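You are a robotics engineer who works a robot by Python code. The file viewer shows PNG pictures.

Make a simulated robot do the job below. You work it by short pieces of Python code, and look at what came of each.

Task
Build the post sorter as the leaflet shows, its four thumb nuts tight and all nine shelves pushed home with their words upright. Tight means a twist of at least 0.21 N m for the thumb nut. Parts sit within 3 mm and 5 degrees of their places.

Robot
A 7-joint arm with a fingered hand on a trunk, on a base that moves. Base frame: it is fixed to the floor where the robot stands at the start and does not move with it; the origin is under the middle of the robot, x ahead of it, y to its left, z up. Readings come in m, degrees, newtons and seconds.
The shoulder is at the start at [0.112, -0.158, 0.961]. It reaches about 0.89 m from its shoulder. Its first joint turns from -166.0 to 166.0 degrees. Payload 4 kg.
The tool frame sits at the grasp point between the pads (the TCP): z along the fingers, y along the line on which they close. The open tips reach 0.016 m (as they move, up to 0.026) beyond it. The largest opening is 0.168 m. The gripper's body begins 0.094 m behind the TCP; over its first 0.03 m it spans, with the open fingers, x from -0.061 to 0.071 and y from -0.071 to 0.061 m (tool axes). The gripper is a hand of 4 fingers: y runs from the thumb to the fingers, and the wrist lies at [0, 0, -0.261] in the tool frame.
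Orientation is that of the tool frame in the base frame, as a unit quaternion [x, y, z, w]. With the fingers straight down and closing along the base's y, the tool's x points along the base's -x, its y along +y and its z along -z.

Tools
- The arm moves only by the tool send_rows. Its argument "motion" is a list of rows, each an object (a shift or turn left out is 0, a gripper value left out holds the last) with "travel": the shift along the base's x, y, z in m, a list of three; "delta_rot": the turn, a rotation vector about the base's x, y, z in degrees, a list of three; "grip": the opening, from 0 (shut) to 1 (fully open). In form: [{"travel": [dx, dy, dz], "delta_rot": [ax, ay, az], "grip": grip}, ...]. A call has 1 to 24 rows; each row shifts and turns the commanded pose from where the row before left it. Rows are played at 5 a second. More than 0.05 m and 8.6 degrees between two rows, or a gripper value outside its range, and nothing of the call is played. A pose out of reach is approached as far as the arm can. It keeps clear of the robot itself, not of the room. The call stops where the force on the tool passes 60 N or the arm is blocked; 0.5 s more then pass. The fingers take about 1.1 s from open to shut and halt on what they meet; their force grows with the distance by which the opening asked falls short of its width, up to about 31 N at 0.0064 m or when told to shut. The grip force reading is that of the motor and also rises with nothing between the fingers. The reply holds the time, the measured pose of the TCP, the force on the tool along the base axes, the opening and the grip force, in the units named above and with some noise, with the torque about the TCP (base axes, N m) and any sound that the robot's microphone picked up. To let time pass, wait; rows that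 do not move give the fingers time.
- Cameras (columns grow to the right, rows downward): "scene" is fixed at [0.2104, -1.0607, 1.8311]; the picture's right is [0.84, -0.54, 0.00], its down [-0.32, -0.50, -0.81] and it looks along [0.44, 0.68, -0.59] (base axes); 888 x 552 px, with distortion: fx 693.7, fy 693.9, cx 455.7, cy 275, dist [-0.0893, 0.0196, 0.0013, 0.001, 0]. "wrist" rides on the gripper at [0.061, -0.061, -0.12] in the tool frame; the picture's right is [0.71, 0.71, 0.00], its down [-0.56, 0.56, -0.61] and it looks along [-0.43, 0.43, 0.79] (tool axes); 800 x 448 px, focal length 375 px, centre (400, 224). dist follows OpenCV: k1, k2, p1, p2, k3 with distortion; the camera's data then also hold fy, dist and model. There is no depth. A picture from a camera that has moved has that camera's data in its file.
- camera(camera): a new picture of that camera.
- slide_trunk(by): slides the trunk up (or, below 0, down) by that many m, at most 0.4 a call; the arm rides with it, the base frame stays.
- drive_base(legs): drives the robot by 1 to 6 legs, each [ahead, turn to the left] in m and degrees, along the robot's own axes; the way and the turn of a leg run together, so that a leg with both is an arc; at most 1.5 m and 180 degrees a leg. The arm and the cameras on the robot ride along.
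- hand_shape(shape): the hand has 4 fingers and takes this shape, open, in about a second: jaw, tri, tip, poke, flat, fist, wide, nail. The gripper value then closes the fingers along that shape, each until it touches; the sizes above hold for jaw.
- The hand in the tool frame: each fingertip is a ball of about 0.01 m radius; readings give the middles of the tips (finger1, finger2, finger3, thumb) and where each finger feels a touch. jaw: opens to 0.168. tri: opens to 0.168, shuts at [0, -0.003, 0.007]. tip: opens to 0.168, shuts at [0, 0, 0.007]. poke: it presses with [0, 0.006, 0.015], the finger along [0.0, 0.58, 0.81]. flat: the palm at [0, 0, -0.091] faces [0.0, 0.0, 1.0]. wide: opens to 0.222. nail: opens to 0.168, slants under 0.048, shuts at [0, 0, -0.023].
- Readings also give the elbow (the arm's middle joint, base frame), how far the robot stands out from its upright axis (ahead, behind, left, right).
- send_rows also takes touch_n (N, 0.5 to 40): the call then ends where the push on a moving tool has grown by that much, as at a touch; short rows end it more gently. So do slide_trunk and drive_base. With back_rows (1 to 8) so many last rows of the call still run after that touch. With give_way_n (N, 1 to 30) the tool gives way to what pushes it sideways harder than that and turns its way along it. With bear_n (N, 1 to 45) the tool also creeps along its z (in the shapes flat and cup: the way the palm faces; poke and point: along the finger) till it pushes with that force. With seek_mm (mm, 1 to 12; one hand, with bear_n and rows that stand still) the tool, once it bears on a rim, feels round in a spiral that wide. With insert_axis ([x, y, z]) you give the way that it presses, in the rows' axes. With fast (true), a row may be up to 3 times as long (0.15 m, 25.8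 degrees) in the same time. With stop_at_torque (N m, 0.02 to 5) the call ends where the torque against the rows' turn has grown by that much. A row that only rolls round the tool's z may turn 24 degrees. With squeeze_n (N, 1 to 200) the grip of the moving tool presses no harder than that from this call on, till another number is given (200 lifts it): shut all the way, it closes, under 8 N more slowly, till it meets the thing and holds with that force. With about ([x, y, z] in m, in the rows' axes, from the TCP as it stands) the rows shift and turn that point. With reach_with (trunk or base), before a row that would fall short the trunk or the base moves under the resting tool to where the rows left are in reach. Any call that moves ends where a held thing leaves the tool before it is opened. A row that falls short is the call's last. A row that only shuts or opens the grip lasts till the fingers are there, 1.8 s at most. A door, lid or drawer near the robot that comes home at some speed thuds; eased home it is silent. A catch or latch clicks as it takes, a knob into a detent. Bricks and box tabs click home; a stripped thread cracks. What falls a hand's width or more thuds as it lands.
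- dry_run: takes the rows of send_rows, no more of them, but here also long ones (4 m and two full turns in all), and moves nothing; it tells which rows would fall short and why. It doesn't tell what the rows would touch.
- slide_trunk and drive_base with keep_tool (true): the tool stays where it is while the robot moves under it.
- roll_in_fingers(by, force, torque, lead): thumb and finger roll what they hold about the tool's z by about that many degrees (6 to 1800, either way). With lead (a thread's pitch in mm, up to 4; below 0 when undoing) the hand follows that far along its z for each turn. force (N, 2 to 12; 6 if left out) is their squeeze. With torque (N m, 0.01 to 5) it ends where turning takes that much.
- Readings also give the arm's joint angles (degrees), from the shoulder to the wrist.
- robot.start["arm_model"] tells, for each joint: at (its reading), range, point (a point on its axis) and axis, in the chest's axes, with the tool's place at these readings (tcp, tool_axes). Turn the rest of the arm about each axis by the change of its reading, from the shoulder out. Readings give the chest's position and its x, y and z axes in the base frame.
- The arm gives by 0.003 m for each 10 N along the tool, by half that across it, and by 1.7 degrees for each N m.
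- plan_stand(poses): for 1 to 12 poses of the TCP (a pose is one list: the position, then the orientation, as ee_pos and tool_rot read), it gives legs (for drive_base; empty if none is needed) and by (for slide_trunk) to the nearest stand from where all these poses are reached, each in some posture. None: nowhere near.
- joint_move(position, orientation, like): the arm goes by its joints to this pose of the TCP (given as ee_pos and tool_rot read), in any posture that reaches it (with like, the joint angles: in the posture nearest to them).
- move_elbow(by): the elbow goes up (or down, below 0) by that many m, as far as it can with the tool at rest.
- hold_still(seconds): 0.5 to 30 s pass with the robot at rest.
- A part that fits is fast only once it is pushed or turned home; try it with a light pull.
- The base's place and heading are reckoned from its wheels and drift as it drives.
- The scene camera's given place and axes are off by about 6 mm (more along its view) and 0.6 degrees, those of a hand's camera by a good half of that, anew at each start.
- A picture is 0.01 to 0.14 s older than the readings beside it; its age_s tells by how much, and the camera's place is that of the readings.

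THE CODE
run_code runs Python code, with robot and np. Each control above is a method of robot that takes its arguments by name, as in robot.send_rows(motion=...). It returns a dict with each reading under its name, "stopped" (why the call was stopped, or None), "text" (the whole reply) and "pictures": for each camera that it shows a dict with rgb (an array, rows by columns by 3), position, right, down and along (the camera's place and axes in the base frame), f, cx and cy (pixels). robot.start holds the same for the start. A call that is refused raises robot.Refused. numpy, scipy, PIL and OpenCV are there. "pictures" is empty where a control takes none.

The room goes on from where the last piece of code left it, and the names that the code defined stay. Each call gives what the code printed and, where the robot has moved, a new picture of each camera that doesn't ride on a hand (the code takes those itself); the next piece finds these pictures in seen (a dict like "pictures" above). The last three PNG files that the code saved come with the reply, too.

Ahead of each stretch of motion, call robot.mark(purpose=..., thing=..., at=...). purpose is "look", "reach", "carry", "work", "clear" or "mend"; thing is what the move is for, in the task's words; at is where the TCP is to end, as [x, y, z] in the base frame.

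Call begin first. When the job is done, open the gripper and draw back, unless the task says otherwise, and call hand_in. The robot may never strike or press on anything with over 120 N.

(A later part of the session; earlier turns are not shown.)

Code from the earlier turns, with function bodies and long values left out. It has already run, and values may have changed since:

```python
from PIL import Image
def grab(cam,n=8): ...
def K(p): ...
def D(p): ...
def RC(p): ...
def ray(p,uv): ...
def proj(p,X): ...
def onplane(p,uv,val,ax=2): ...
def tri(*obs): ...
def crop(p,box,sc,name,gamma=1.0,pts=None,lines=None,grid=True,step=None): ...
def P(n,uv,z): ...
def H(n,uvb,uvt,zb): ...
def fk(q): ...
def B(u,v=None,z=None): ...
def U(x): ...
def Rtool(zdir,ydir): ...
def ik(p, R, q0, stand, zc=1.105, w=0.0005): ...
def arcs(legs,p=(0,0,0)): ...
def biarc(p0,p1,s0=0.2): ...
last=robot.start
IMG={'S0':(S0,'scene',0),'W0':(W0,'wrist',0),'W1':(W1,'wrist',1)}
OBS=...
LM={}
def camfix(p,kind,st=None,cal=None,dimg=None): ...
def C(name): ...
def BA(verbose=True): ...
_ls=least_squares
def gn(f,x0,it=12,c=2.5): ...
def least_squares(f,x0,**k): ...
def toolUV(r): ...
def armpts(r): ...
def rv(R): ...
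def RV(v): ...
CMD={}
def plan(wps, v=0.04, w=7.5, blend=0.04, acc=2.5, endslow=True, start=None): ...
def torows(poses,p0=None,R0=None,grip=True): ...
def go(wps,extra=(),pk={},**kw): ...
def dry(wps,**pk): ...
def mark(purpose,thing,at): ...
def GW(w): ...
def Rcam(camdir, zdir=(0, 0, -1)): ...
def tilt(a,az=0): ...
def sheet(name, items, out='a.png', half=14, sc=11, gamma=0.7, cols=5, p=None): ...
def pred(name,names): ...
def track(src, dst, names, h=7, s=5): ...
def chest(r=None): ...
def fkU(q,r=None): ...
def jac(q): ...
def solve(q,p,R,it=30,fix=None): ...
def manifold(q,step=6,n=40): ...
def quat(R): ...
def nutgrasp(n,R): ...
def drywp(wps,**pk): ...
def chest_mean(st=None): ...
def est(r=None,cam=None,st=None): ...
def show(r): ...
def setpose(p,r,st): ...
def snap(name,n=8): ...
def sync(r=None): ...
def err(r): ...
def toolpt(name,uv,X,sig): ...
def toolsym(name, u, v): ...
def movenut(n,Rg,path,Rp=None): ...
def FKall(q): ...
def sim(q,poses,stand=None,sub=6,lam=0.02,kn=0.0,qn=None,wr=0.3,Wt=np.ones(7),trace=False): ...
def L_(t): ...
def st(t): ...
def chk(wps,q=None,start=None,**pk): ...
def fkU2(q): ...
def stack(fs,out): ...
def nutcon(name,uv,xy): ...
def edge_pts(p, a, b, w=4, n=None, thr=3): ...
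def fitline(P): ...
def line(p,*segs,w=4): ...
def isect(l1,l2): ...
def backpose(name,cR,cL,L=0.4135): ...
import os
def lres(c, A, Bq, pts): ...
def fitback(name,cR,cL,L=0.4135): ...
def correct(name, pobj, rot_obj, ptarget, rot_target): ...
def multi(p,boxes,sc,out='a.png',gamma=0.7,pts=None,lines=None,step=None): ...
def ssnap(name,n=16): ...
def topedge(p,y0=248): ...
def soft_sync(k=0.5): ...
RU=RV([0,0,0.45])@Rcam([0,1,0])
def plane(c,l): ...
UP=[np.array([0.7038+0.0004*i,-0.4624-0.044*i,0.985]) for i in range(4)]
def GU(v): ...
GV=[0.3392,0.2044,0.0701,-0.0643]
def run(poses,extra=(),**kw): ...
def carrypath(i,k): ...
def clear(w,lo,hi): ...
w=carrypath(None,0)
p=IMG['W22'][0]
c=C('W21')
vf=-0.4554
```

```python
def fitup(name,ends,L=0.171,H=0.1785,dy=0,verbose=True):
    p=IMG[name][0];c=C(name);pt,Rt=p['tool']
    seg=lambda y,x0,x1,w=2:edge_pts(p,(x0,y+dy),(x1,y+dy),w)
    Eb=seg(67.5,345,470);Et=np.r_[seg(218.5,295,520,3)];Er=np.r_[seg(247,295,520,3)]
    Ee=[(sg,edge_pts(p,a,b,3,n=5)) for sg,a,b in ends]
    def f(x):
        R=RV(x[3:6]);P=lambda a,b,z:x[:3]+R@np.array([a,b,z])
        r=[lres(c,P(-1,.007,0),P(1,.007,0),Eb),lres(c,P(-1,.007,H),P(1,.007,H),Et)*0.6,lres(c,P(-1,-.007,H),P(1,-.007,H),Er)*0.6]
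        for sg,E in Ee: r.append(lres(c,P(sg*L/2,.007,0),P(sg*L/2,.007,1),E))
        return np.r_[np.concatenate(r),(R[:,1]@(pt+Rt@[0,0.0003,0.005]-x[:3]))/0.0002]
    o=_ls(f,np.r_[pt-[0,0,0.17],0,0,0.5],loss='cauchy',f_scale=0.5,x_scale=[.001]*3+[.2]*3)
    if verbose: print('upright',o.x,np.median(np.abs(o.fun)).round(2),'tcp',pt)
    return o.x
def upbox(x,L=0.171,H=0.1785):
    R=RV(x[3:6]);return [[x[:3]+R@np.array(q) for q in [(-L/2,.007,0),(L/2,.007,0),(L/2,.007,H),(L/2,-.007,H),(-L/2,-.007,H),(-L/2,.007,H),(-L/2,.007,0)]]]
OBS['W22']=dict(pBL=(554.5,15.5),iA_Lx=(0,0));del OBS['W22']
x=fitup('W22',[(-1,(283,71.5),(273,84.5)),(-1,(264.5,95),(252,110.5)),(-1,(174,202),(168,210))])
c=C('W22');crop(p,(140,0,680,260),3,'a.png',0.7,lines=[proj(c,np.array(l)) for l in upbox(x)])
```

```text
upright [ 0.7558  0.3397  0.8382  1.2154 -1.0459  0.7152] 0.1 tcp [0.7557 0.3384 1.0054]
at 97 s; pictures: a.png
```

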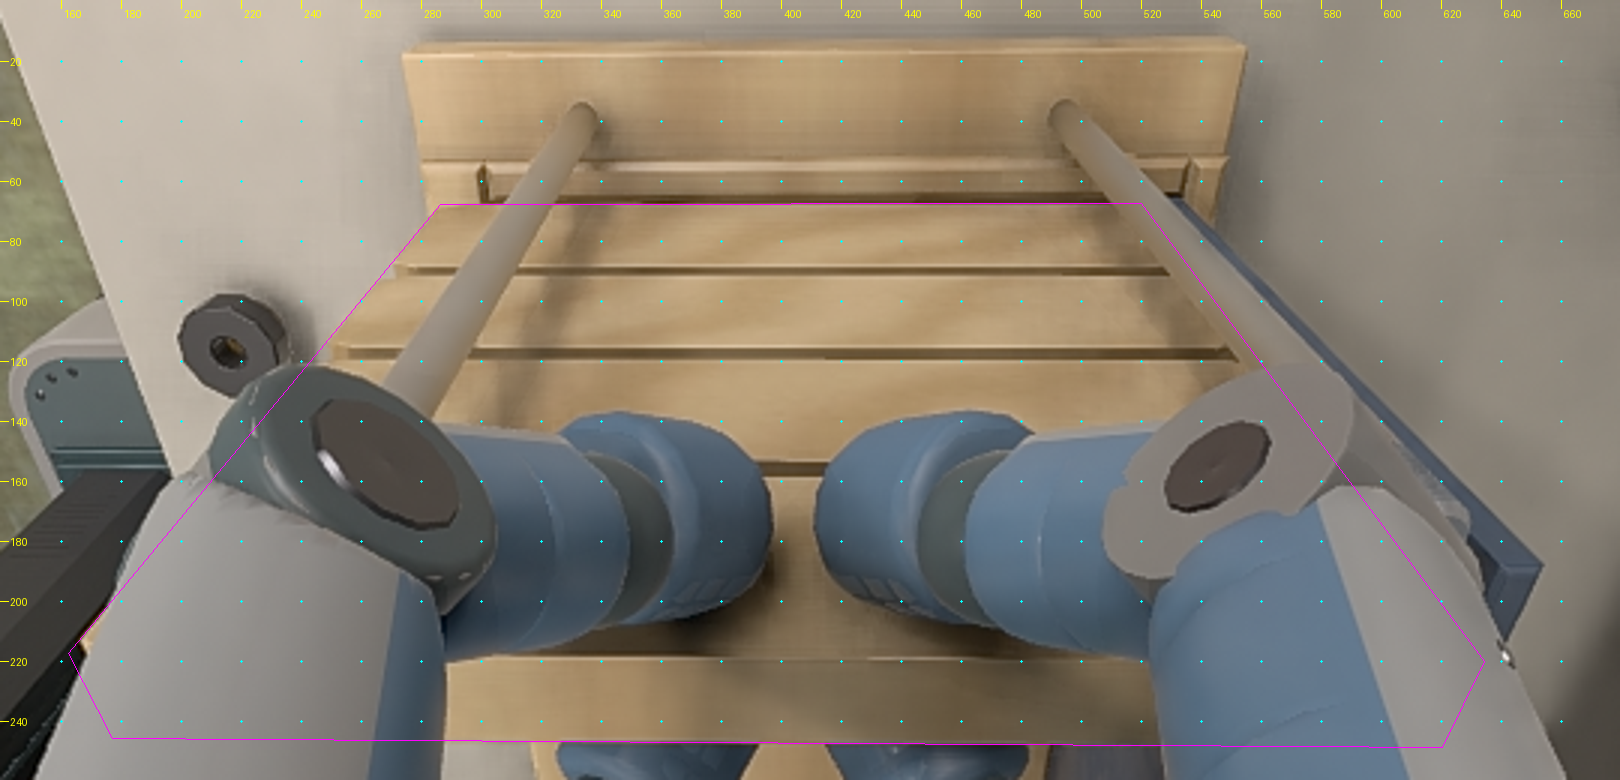

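```python
def touchc(r):
    t=np.array(r['touch']);return t.mean(0)
def fitup(name,ends,L=0.171,H=0.1785,yb=67.5,yt=(218.5,247),xb=(345,470),verbose=True):
    p=IMG[name][0];c=C(name);pt,Rt=p['tool'];tc=touchc(p['r']) if 'touch' in p['r'] else np.array([0,0,0.005])
    seg=lambda y,x0,x1,w=2:edge_pts(p,(x0,y),(x1,y),w)
    Eb=seg(yb,*xb);Et=seg(yt[0],295,520,4);Er=seg(yt[1],295,520,4)
    Ee=[(sg,edge_pts(p,a,b,3,n=5)) for sg,a,b in ends]
    def f(x):
        R=RV(x[3:6]);P=lambda a,b,z:x[:3]+R@np.array([a,b,z]);h=x[6]
        r=[lres(c,P(-1,h,0),P(1,h,0),Eb),lres(c,P(-1,h,H),P(1,h,H),Et)*0.6,lres(c,P(-1,-h,H),P(1,-h,H),Er)*0.6]
        for sg,E in Ee: r.append(lres(c,P(sg*L/2,h,0),P(sg*L/2,h,1),E))
        r=np.concatenate(r);r=r/(1+(r/0.6)**2)**0.25
        return np.r_[r,(R[:,1]@(pt+Rt@tc-x[:3]))/0.00005]
    o=_ls(f,np.r_[pt-[0,0,0.17],0,0,0.5,0.007],x_scale=[.001]*3+[.2]*3+[.001])
    if verbose: print('upright',o.x,np.median(np.abs(o.fun)).round(2),'tcp',pt)
    return o.x
x=fitup('W22',[(-1,(283,71.5),(273,84.5)),(-1,(264.5,95),(252,110.5)),(-1,(174,202),(168,210))])
c=C('W22');R=RV(x[3:6])
def onface(c,uv,x):
    R=RV(x[3:6]);n=R[:,1];o=x[:3]+n*x[6];d=ray(c,uv);X=c['position']+d*(n@(o-c['position']))/(n@d);return R.T@(X-x[:3])
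for uv in [(400,88.3),(400,91.3),(400,115),(400,119.3),(400,154),(400,158.5),(255.5,115),(545.5,115),(275.5,88.5)]: print(uv,onface(c,uv,x))
```

```text
upright [ 0.7568  0.3406  0.8405  0.8682 -0.6972  0.5104  0.0068] 0.11 tcp [0.7557 0.3384 1.0054]
(400, 88.3) [-0.0022  0.0068  0.0439]
(400, 91.3) [-0.0022  0.0068  0.0494]
(400, 115) [-0.0017  0.0068  0.0864]
(400, 119.3) [-0.0016  0.0068  0.0921]
(400, 154) [-0.0011  0.0068  0.1307]
(400, 158.5) [-0.0011  0.0068  0.1349]
(255.5, 115) [-0.0809  0.0068  0.0866]
(545.5, 115) [0.0775 0.0068 0.0861]
(275.5, 88.5) [-0.0815  0.0068  0.0443]
at 97 s; pictures: none, as the robot has not moved
```

```python
S3=ssnap('S3');c=C('S3')
def upwire(x,side=-1,L=0.171,H=0.1785):
    R=RV(x[3:6]);h=side*0.007
    W=[[(-L/2,h,0),(L/2,h,0),(L/2,h,H),(-L/2,h,H),(-L/2,h,0)]]
    return [np.array([x[:3]+R@np.array(q) for q in l]) for l in W]
crop(S3,(270,155,350,250),13,'a1.png',0.7,lines=[proj(c,l) for l in upwire(x)]);crop(S3,(270,155,350,250),13,'a2.png',0.7)
a,b=Image.open('a1.png'),Image.open('a2.png');im=Image.new('RGB',(2090,1235));im.paste(a,(0,0));im.paste(b,(1050,0));im.save('a.png');os.remove('a1.png');os.remove('a2.png')
x0=np.array([0.7038,-0.4619-0.088,0.985-0.1785,0,0,0.45]);x1=x0+[0,-0.044,0,0,0,0]
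crop(S3,(490,335,620,495),8,'b.png',0.7,lines=[proj(c,l) for l in upwire(x0)+upwire(x1)])
```

```text
at 97 s; pictures: b.png
```

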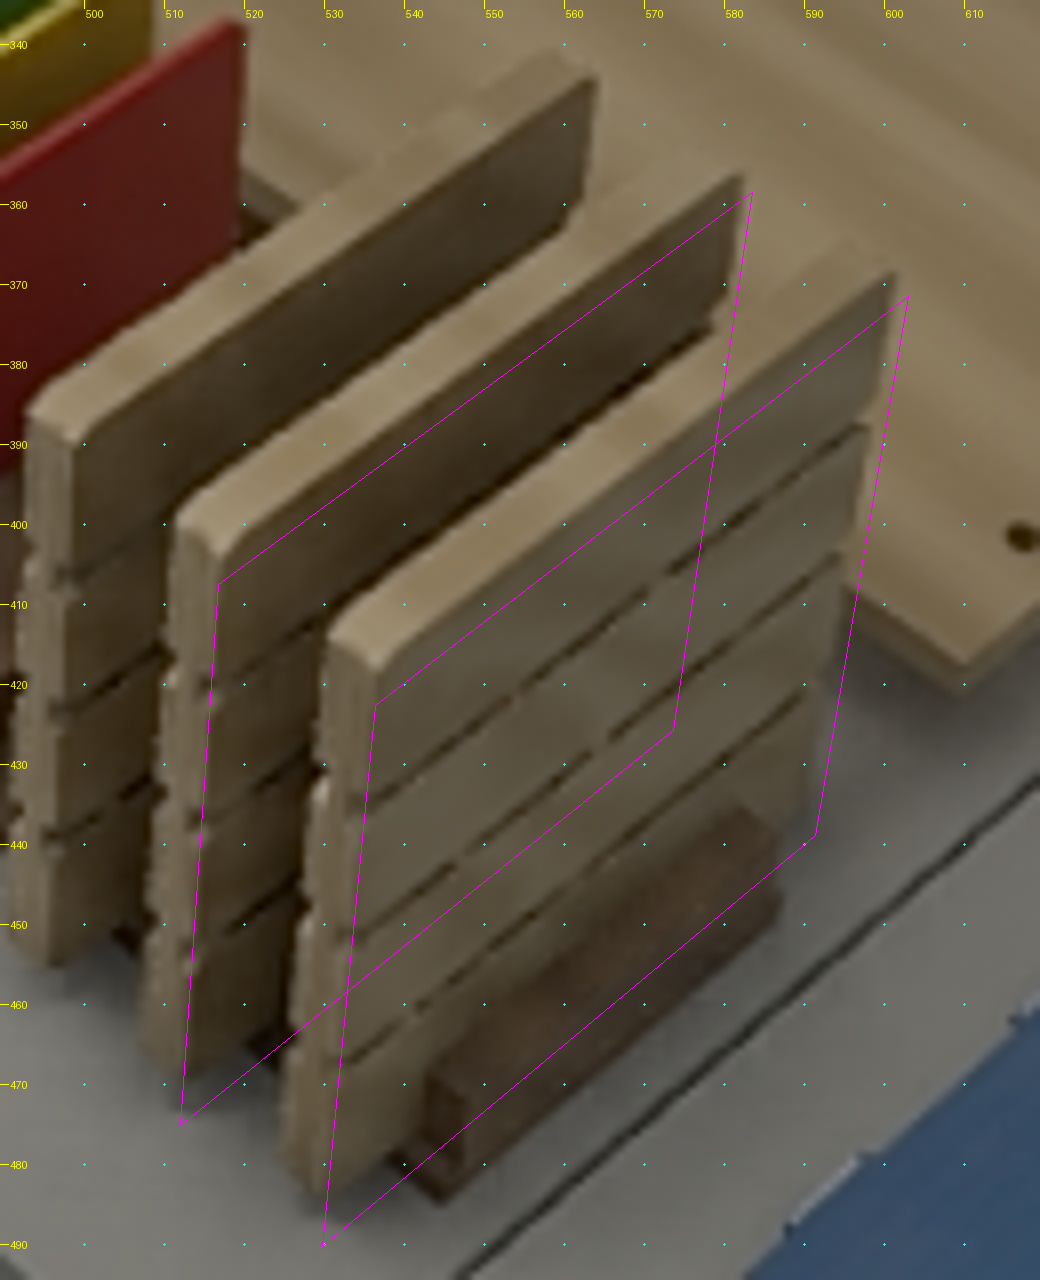

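```python
def delta_move(name,pobj,rot_obj,ptarget,rot_target):
    # add the measured correction to the present command
    pt,Rt=IMG[name][0]['tool'];pn,Rn=correct(name,pobj,rot_obj,ptarget,rot_target)
    return CMD['p']+(pn-pt),(Rn@Rt.T)@CMD['R']
pT,RTg=delta_move('W22',x[:3],x[3:6],[0.6792+0.0855,0.3366,0.831],[0,0,0.65]);print(pT)
r=go([(pT,RTg)],pk=dict(v=0.004),extra=[{}])
p=snap('W23')
x=fitup('W23',[(-1,(283,71.5),(273,84.5)),(-1,(264.5,95),(252,110.5)),(-1,(174,202),(168,210))])
multi(p,[(240,5,350,130),(470,5,580,130)],7,'a.png');crop(p,(0,0,800,448),2,'b.png',0.7)
```

```text
[0.7668 0.3377 0.9965]
t 99.2 stop None uvz [0.7665 0.3366 0.9965] F [ 0.1  0.4 -1.9] T [0.01 0.02 0.02] w 0.0254 gf 30.6 q [-70.1, 22.5, 28.3, 80.5, -0.6, 72.2, 92.9] chest z 1.1019
   est [0.766  0.3369 0.9965] est-cmd mm [-0.8 -0.8 -0. ] deg [0.13 0.12 0.33]
   >> ['touch: [[0.0142, 0.0042, 0.0049], [0.0048, 0.0139, 0.0046], [-0.0139, -0.0038, 0.0043], [-0.0044, -0.0138, 0.0046]]', "joints allow a turn about the tool's z of: [80.0, -280.0]"]
upright [ 0.7661  0.3368  0.832  -0.0128 -0.2174  1.1577  0.0067] 0.09 tcp [0.7662 0.3369 0.9966]
at 99 s; pictures: scene, a.png, b.png
```

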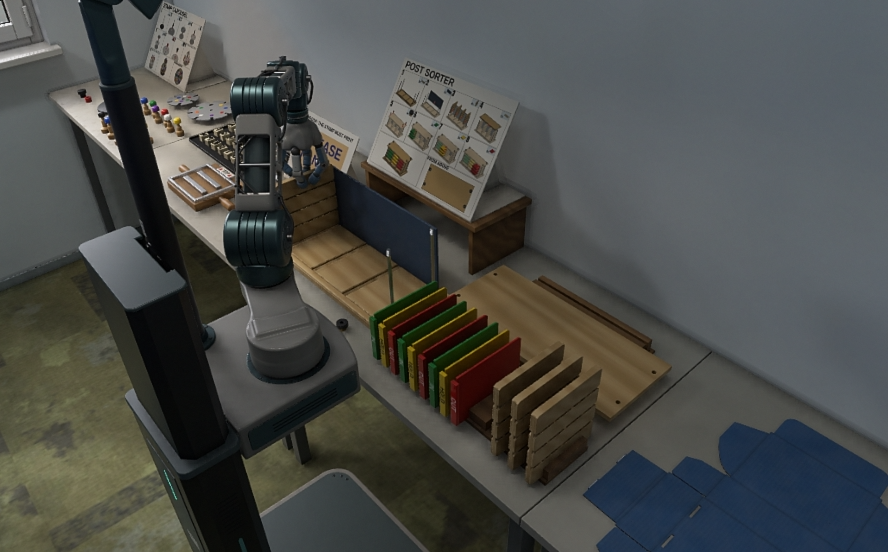

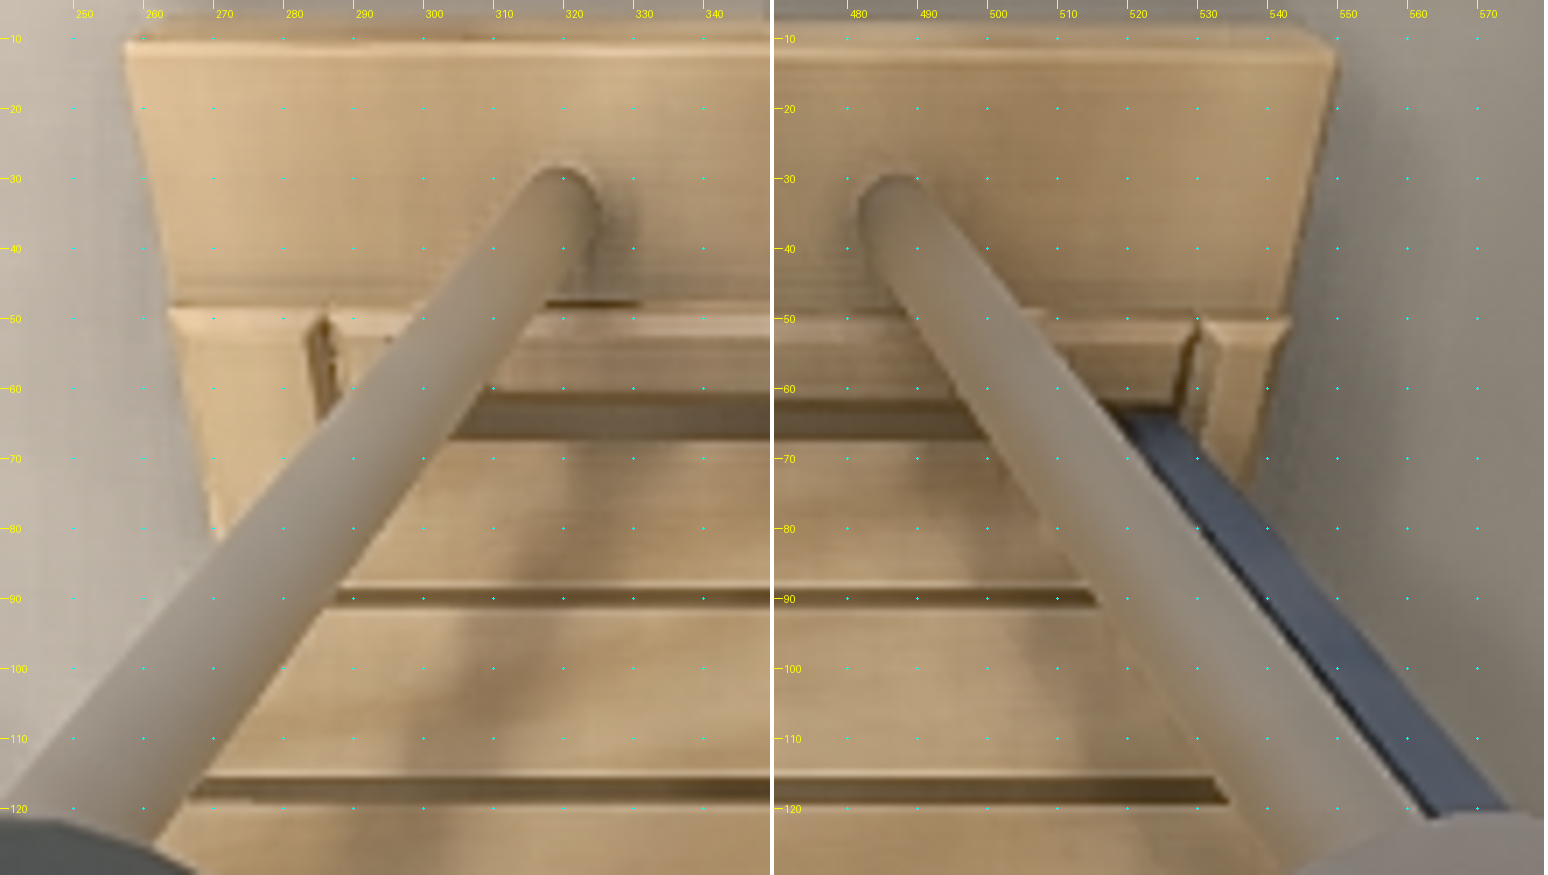

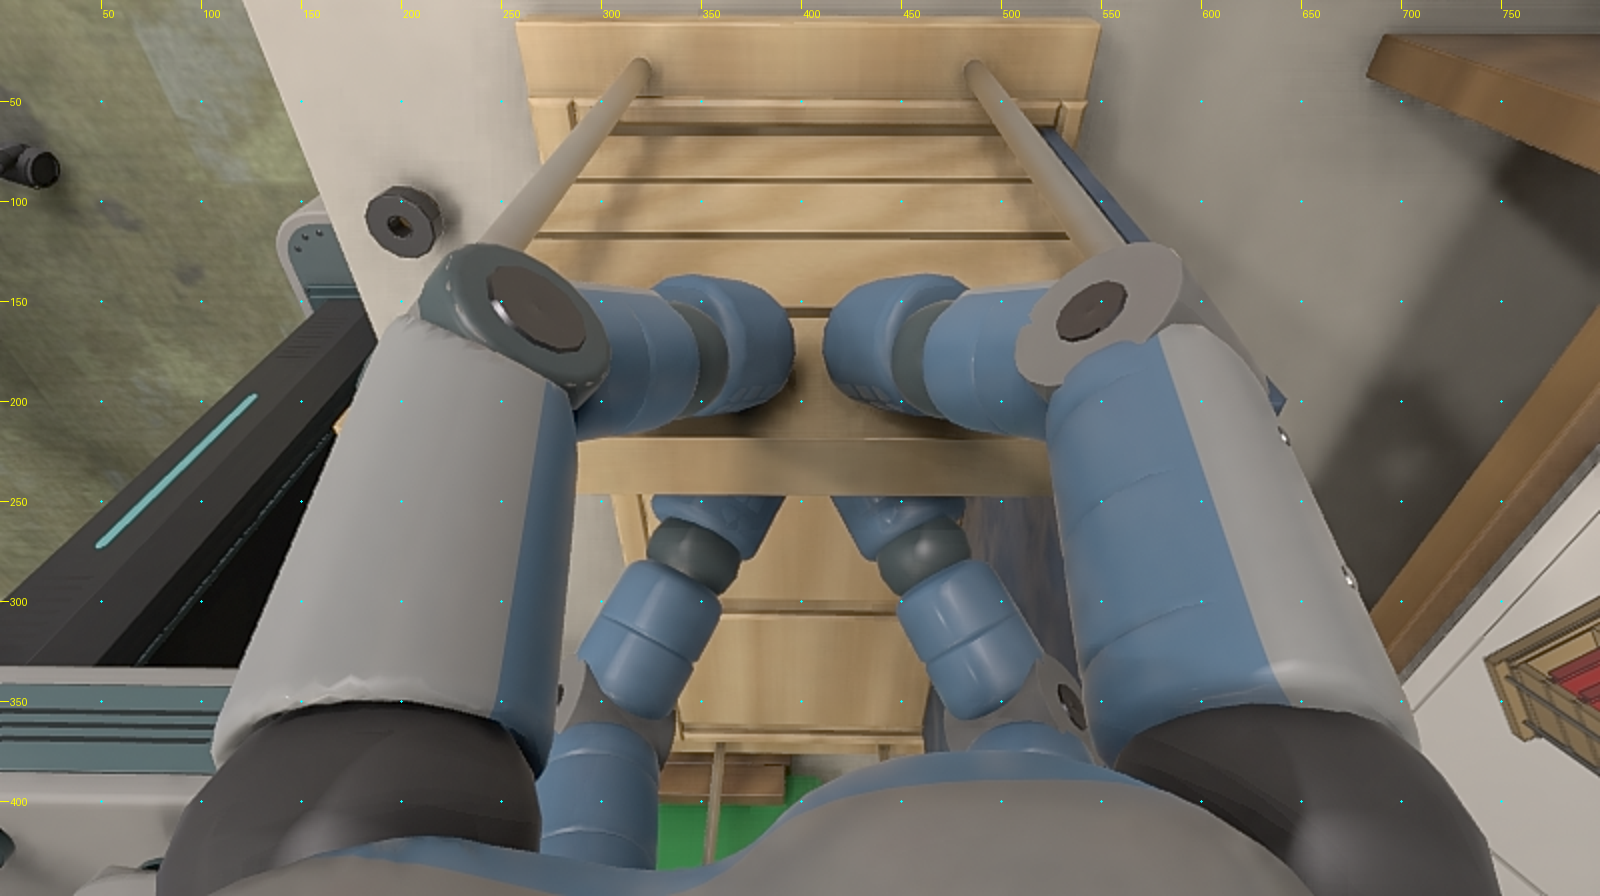

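```python
c=C('W23');print(onplane(c,(257.5,10.7),0.8182),onplane(c,(550,12.3),0.8182),onplane(c,(643.5,200),0.8566,0))
pT,RTg=delta_move('W23',x[:3],[0,0,x[5]],[0.7652,0.3366,0.8182],[0,0,0.7])
mark('work','upright',pT)
r=run([(pT+[0,0,z],RTg,0) for z in [0.0115,0.009,0.007,0.0055,0.004,0.0025,0.001,-0.0005,-0.002,-0.0035,-0.005]],touch_n=8)
p=snap('W24')
x=fitup('W24',[(-1,(174,202),(168,210))])
multi(p,[(240,5,350,130),(470,5,580,130)],7,'a.png')
```

```text
[0.6622 0.3759 0.8182] [0.8662 0.3783 0.8182] [0.8566 0.3448 0.9976]
t 101.7 stop stopped in row 10: the force on the tool changed by as much as was asked; the commanded pose now lies on the row's line, as far along as the tool got uvz [0.7657 0.3363 0.9843] F [ 0.4  0.8 -2.4] T [ 0.03 -0.    0.01] w 0.0251 gf 31.4 q [-70.2, 22.7, 28.8, 81.9, -0.6, 70.3, 93.3] chest z 1.1018
   est [0.7658 0.3365 0.9851] est-cmd mm [-0.2 -1.   0. ] deg [0.26 0.1  0.28]
   >> ['touch: [[0.0145, 0.0042, 0.0048], [0.004, 0.0137, 0.0049], [-0.0145, -0.0042, 0.0046], [-0.004, -0.013, 0.0056]]', "joints allow a turn about the tool's z of: [80.0, -280.0]"]
upright [ 0.7677  0.3364  0.8205 -0.0012 -1.6303  1.7149  0.0067] 0.14 tcp [0.7655 0.3366 0.9852]
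at 102 s; pictures: scene, a.png
```

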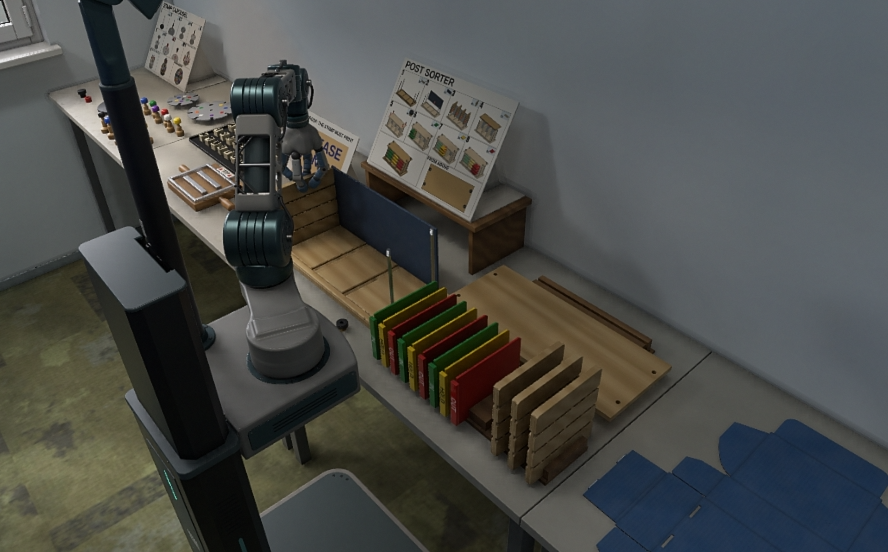

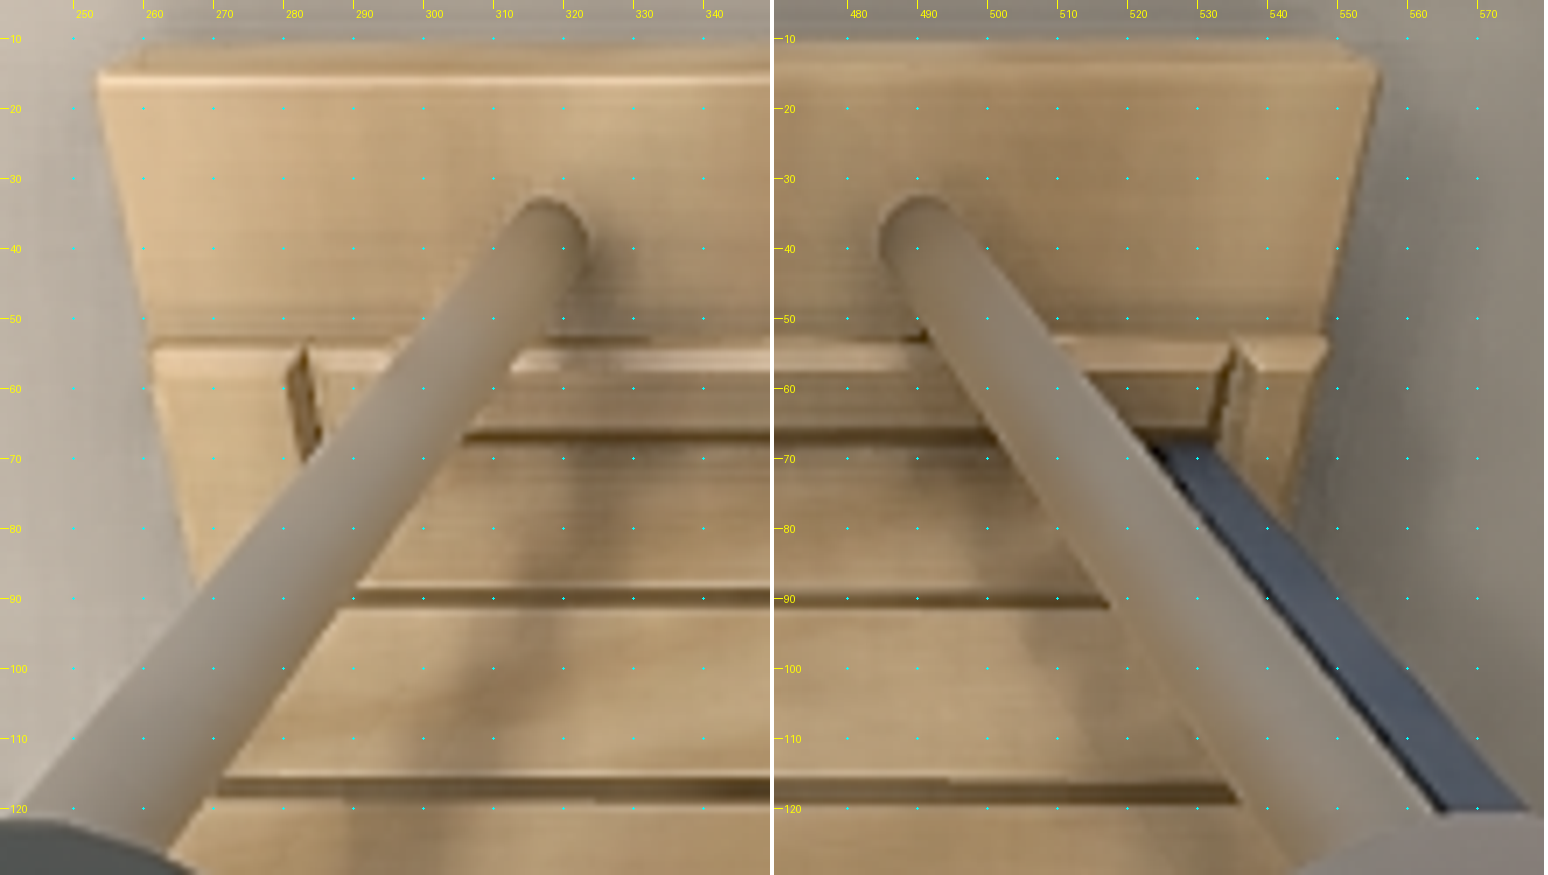

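```python
def release_and_return(i,k):
    p0=CMD['p'].copy()
    mark('clear','upright',p0+[0,0,0.06])
    r=run([(p0+[0,0,-0.0007],CMD['R'],0)],extra=[dict(grip=GW(0.034))])
    if i is None: return r
    tgt=UP[i]+[0,-0.03,0.055]
    w=[(p0+[0,0,0.035],CMD['R']),(p0+[0,-0.02,0.08],RU)]
    if k<3: w+=[([0.765,-0.12,1.068],RU)]
    w+=[(tgt,RU,GW(0.029))]
    drywp(w);mark('reach','upright',UP[i])
    return go(w,pk=dict(blend=0.02),extra=[{}])
UP=[np.array([0.7038+0.0004*i,-0.4605-0.0427*i,0.9915]) for i in range(4)]
RU=RV([0,0,0.5])@Rcam([0,1,0])
r=release_and_return(1,0)
def measure_up(name,i):
    p=snap(name);c=C(name)
    a=proj(c,np.array([UP[i]+[s,0.007,0] for s in(-.07,.07)]));b=proj(c,np.array([UP[i]+[s,-0.007,0] for s in(-.07,.07)]))
    l1,l2=line(p,a,w=7),line(p,b,w=7);P_=[[onplane(c,(x_,-(l[0]*x_+l[2])/l[1]),UP[i][2]) for x_ in(300,500)] for l in(l1,l2)];P_=np.array(P_)
    print('edges',P_.mean(1),'yaw',[np.degrees(np.arctan2(*(q[1]-q[0])[[1,0]])).round(2) for q in P_],'hBR',pred(name,['hBR']))
    crop(p,(150,0,750,260),2.6,'a.png',0.7,lines=[a,b],pts=proj(c,LM['hBR']));return P_.mean((0,1))
m=measure_up('W25',1)
```

```text
t 103.8 stop None uvz [0.765  0.3368 0.9839] F [ 0.4  1.3 -0.1] T [ 0.01 -0.    0.  ] w 0.0332 gf 0.1 q [-70.2, 22.7, 28.9, 82.2, -0.5, 70.0, 93.2] chest z 1.1019
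   est [0.7653 0.3363 0.9837] est-cmd mm [-0.6 -1.2 -0.8] deg [0.17 0.23 0.28]
   >> ['touch: [[0.0154, 0.0051, 0.0051], -, [-0.0161, -0.0063, 0.005], -]', "joints allow a turn about the tool's z of: [80.0, -280.0]"]
every row is in reach
t 110.1 stop None uvz [ 0.7067 -0.5345  1.0475] F [ 0.8 -0.2 -0.3] T [0.   0.01 0.  ] w 0.0283 gf 0.1 q [20.7, 49.0, 8.2, 98.7, 0.1, 73.3, -24.6] chest z 1.1019
   est [ 0.7063 -0.5345  1.0469] est-cmd mm [ 2.1 -1.3  0.4] deg [ 0.12  0.12 -0.02]
   >> ["joints allow a turn about the tool's z of: [200.0, -160.0]"]
edges [[ 0.7042 -0.4961  0.9915]
 [ 0.7043 -0.5095  0.9915]] yaw [np.float64(0.59), np.float64(0.65)] hBR {'hBR': array([707.8893, 136.7507])}
at 110 s; pictures: scene, a.png
```

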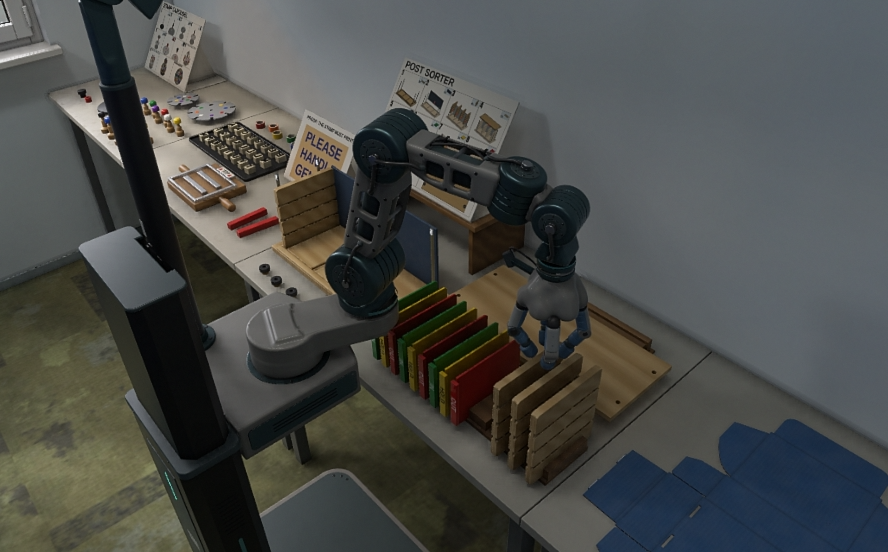

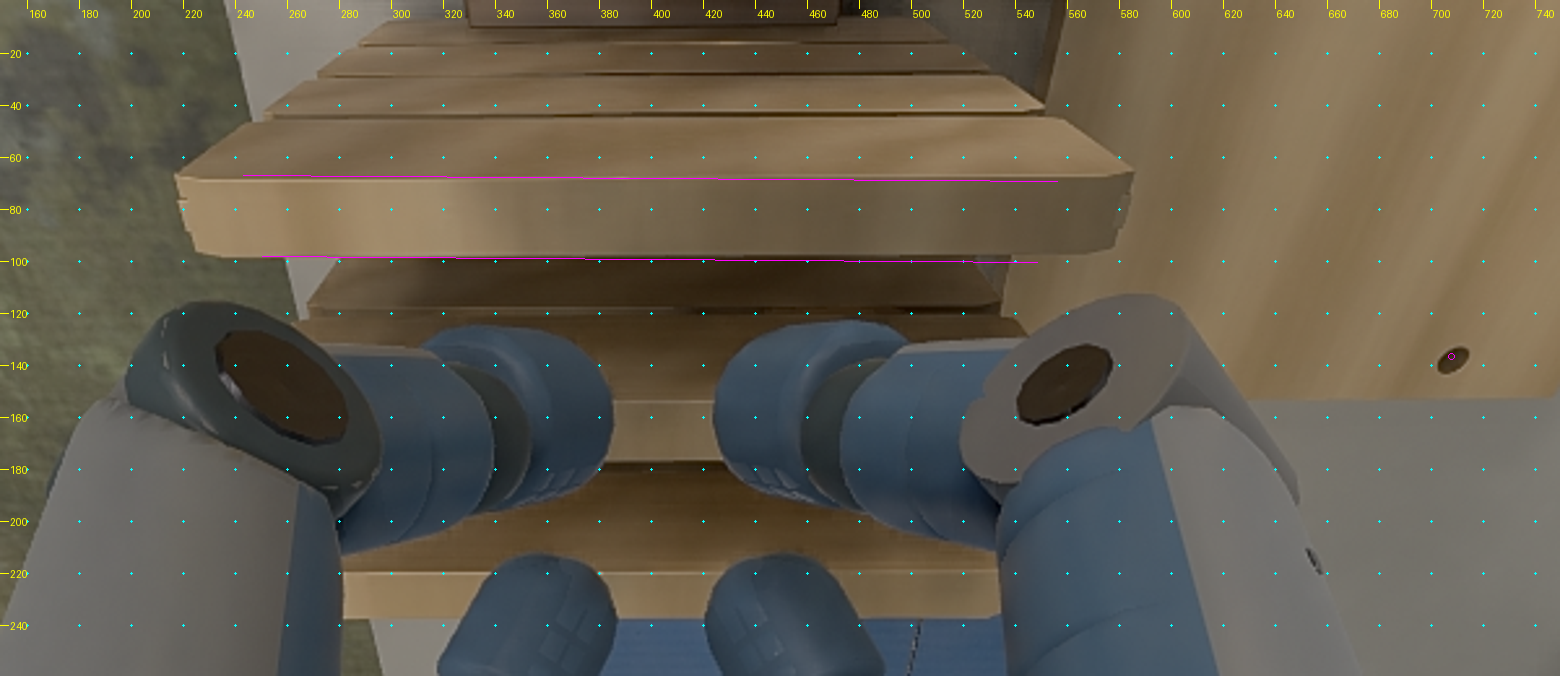

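```python
c=C('W25');a,b=onplane(c,(217,67),0.9875),onplane(c,(585,65.5),0.9875);print(a,b,(a+b)/2,b[0]-a[0])
crop(ssnap('S4'),(265,155,350,255),12,'c.png',0.7)
GV=[0.3375,0.2032,0.0690,-0.0653]
def GU(v): return 0.7648+(0.3375-v)*0.01143
RUp=RV([0,0,0.65])@Rcam([0,1,0])
def take_up(g,k):
    soft_sync(0.3)
    r=go([(g+[0,0,0.03],RU)],pk=dict(v=0.02))
    e=est()[0]-CMD['p'];g=g-0.5*e*[1,1,0]
    r=go([(g,RU)],pk=dict(v=0.006,acc=1),touch_n=4)
    if r['stopped']: return r
    r=run([],extra=[dict(grip=0.0)])
    if not 0.02<r['gripper_width']<0.03 or '-' in r['touch']: return r
    g=CMD['p'].copy();v=GV[k];u=GU(v)-0.008
    w=[(g+[0,0,0.06],RU),(g+[0.02,0.003,0.15],RU),([0.785,-0.30,1.19],RUp),([0.785,-0.14,1.205],RUp)]
    if k<2: w+=[([u,0.0,1.205],RUp),([u,v-0.04,1.11],RUp),([u,v,1.07],RUp)]
    else: w+=[([u,v,1.205],RUp),([u,v,1.1],RUp)]
    w+=[([u,v,1.003],RUp)]
    drywp(w);mark('carry','upright',[GU(v),v,0.985])
    return go(w,pk=dict(blend=0.03),extra=[{},{}])
r=take_up(np.array([(a+b)[0]/2,-0.5028,0.980]),1)
p=snap('W26');crop(p,(0,0,800,448),2,'a.png',0.7);multi(p,[(240,5,350,130),(470,5,580,130)],7,'b.png')
```

```text
[ 0.6207 -0.4973  0.9875] [ 0.7884 -0.4955  0.9875] [ 0.7046 -0.4964  0.9875] 0.16771577328114817
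t 111.3 stop None uvz [ 0.7038 -0.5028  1.0109] F [ 0.3 -0.1  0.8] T [-0.02  0.01  0.02] w 0.0283 gf 0.1 q [16.9, 52.4, 5.5, 109.4, 0.0, 65.2, -24.2] chest z 1.1019
   est [ 0.7041 -0.5031  1.0107] est-cmd mm [-0.5 -0.3  0.7] deg [ 0.1   0.04 -0.02]
   >> ["joints allow a turn about the tool's z of: [200.0, -160.0]"]
t 113.0 stop None uvz [ 0.7044 -0.5039  0.9818] F [-0.  -0.1 -0.2] T [-0.   -0.01 -0.01] w 0.0279 gf 0.1 q [16.5, 52.8, 8.1, 112.5, 0.1, 59.6, -24.1] chest z 1.1019
   est [ 0.7046 -0.5036  0.9811] est-cmd mm [-0.2 -0.9  1.1] deg [ 0.12  0.14 -0.11]
   >> ["joints allow a turn about the tool's z of: [200.0, -160.0]"]
t 114.6 stop None uvz [ 0.7047 -0.5032  0.9809] F [-0.5 -0.2  0.1] T [-0.05  0.02 -0.02] w 0.0222 gf 30.6 q [16.5, 52.9, 7.9, 112.7, 0.1, 59.4, -24.2] chest z 1.1019
   est [ 0.7044 -0.5034  0.9809] est-cmd mm [-0.4 -0.8  0.9] deg [ 0.04  0.04 -0.11]
   >> ['mean force: [-0.04, -0.08, 0.21]', 'touch: [[0.0142, 0.0044, 0.0054], [0.0036, 0.0153, 0.0054], [-0.0151, -0.0037, 0.0062], [-0.0039, -0.0125, 0.005]]', "joints allow a turn about the tool's z of: [200.0, -160.0]"]
every row is in reach
t 121.4 stop None uvz [0.758  0.2028 1.0034] F [-0.   0.3 -2.2] T [0.   0.03 0.01] w 0.0222 gf 30.5 q [-66.9, 32.2, 5.5, 111.1, -0.3, 63.5, 79.8] chest z 1.1021
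   est [0.7575 0.2024 1.0028] est-cmd mm [-0.8 -0.8 -0.2] deg [0.02 0.08 0.14]
   >> ['mean force: [0.04, 0.37, -2.48]', 'touch: [[0.0134, 0.0042, 0.0058], [0.0044, 0.014, 0.006], [-0.0145, -0.0047, 0.0064], [-0.0041, -0.0132, 0.005]]', "joints allow a turn about the tool's z of: [100.0, -270.0]"]
at 121 s; pictures: scene, c.png, a.png, b.png
```

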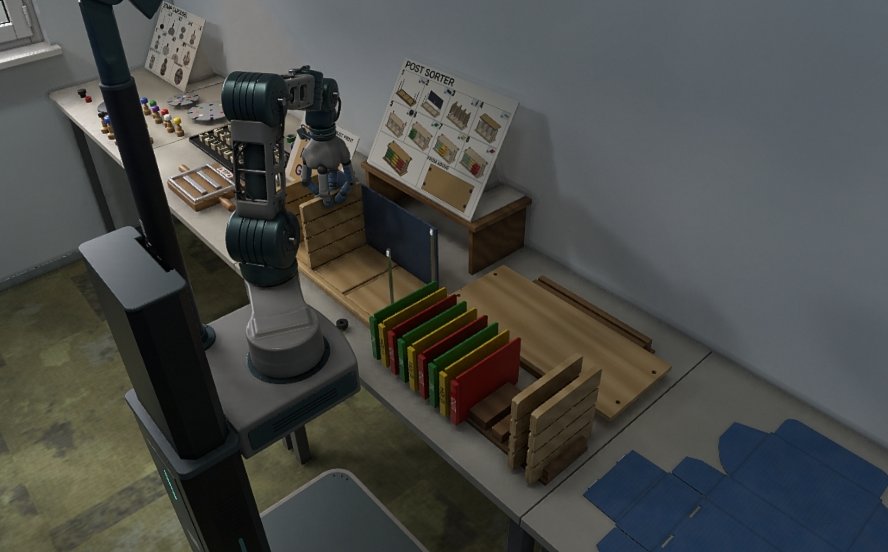

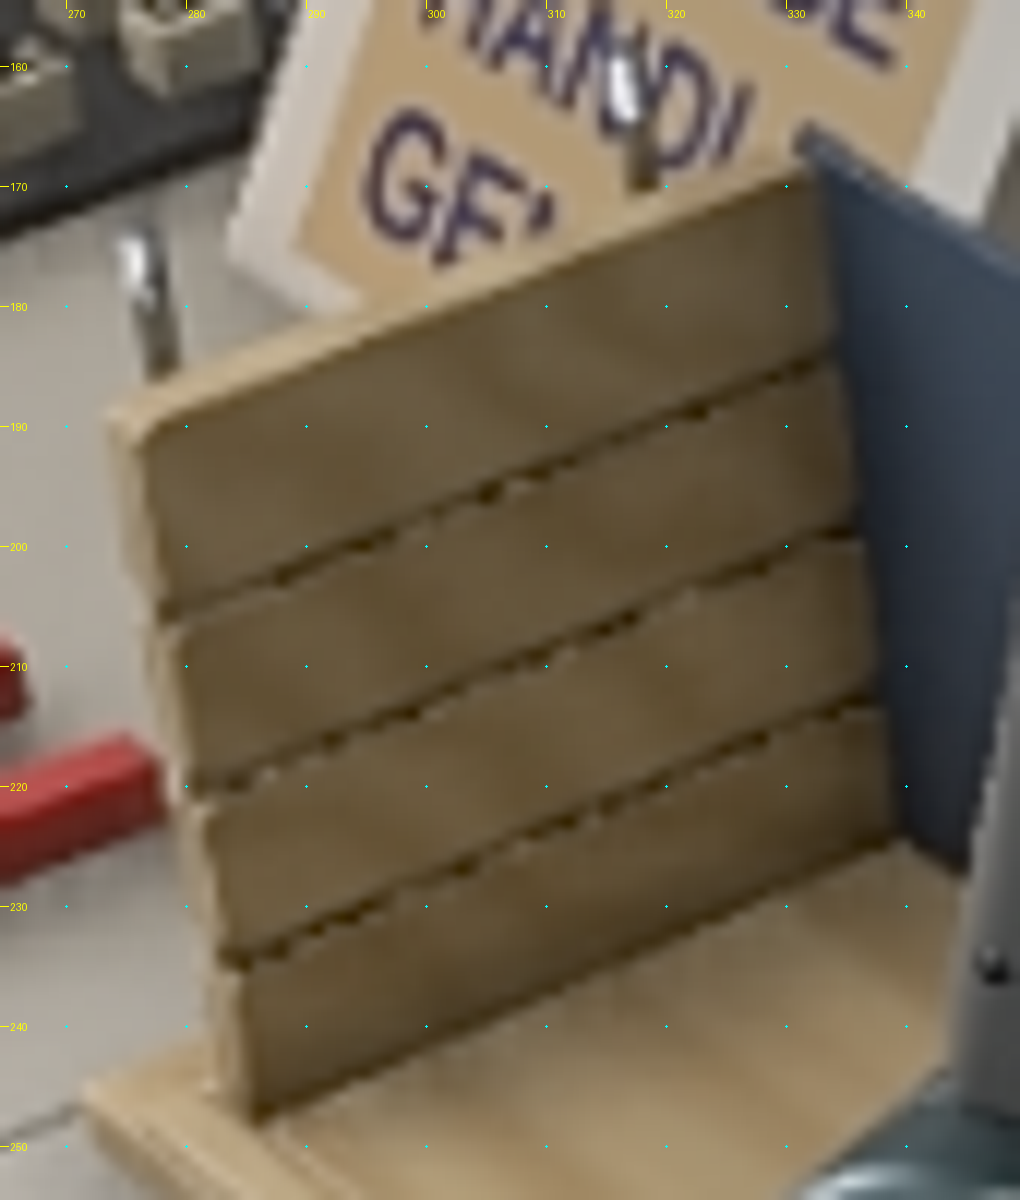

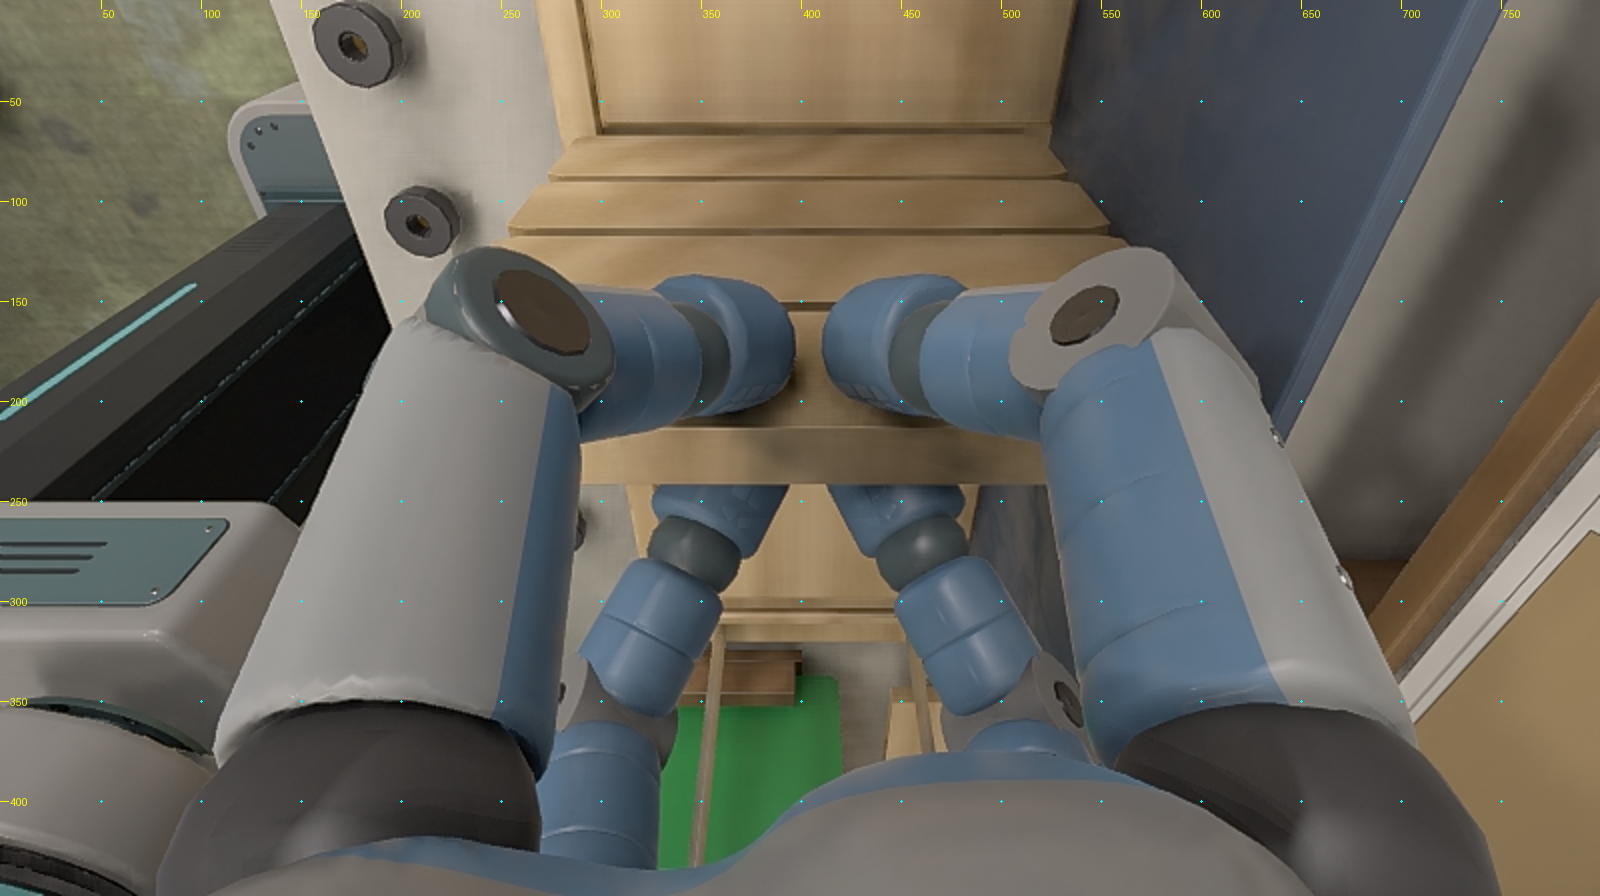

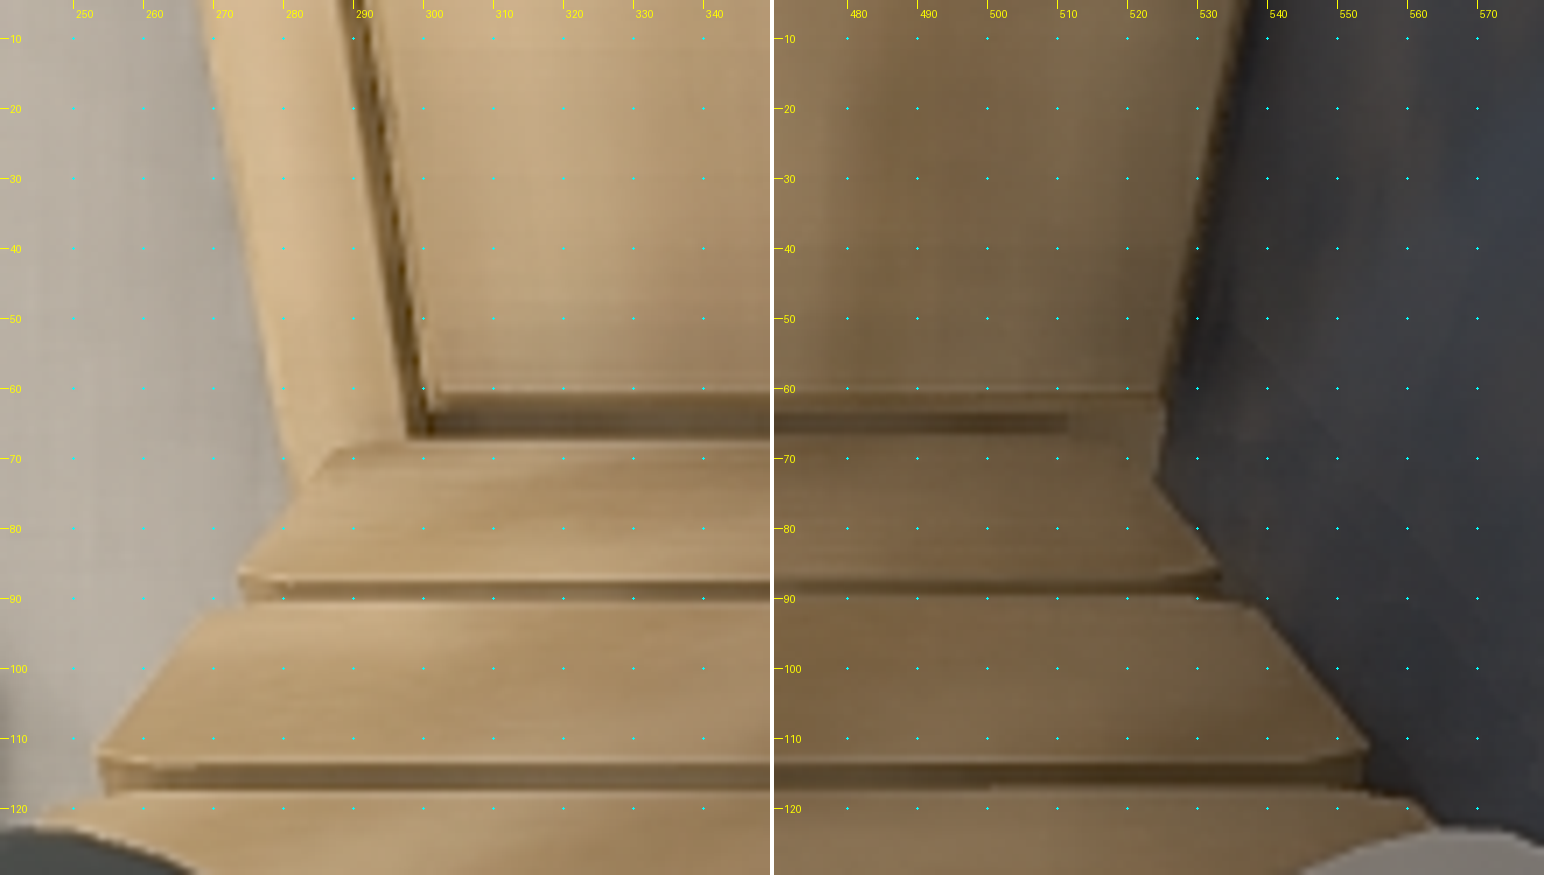

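```python
ENDS=[(-1,(284,73),(275.5,83.5)),(-1,(266,94.5),(255,109)),(1,(525,74.5),(532,83.5)),(1,(540,93.5),(553,109))]
x=fitup('W26',ENDS,L=0.168,yb=67,yt=(213,242))
def groove_seen(name,y,x0=320,x1=500,w=1.5):
    p=IMG[name][0];c=C(name);l=line(p,((x0,y),(x1,y)),w=w)
    a,b=[onplane(c,(x_,-(l[0]*x_+l[2])/l[1]),0.8242) for x_ in(x0,x1)];s=(b[1]-a[1])/(b[0]-a[0])
    print('island edge',a,b,'yaw',np.degrees(s).round(2));return a,b
a,b=groove_seen('W26',60.8);c=C('W26');print('front rim top edge',onplane(c,(297.3,64),0.8242),'island rear',onplane(c,(524.5,60.5),0.8242))
```

```text
upright [ 0.7582  0.2039  0.8348  0.5838 -0.2754  1.1018  0.0068] 0.14 tcp [0.7575 0.2024 1.0028]
island edge [0.6956 0.2115 0.8242] [0.8312 0.2133 0.8242] yaw 0.75
front rim top edge [0.6782 0.2089 0.8242] island rear [0.8496 0.2136 0.8242]
at 121 s; pictures: none, as the robot has not moved
```

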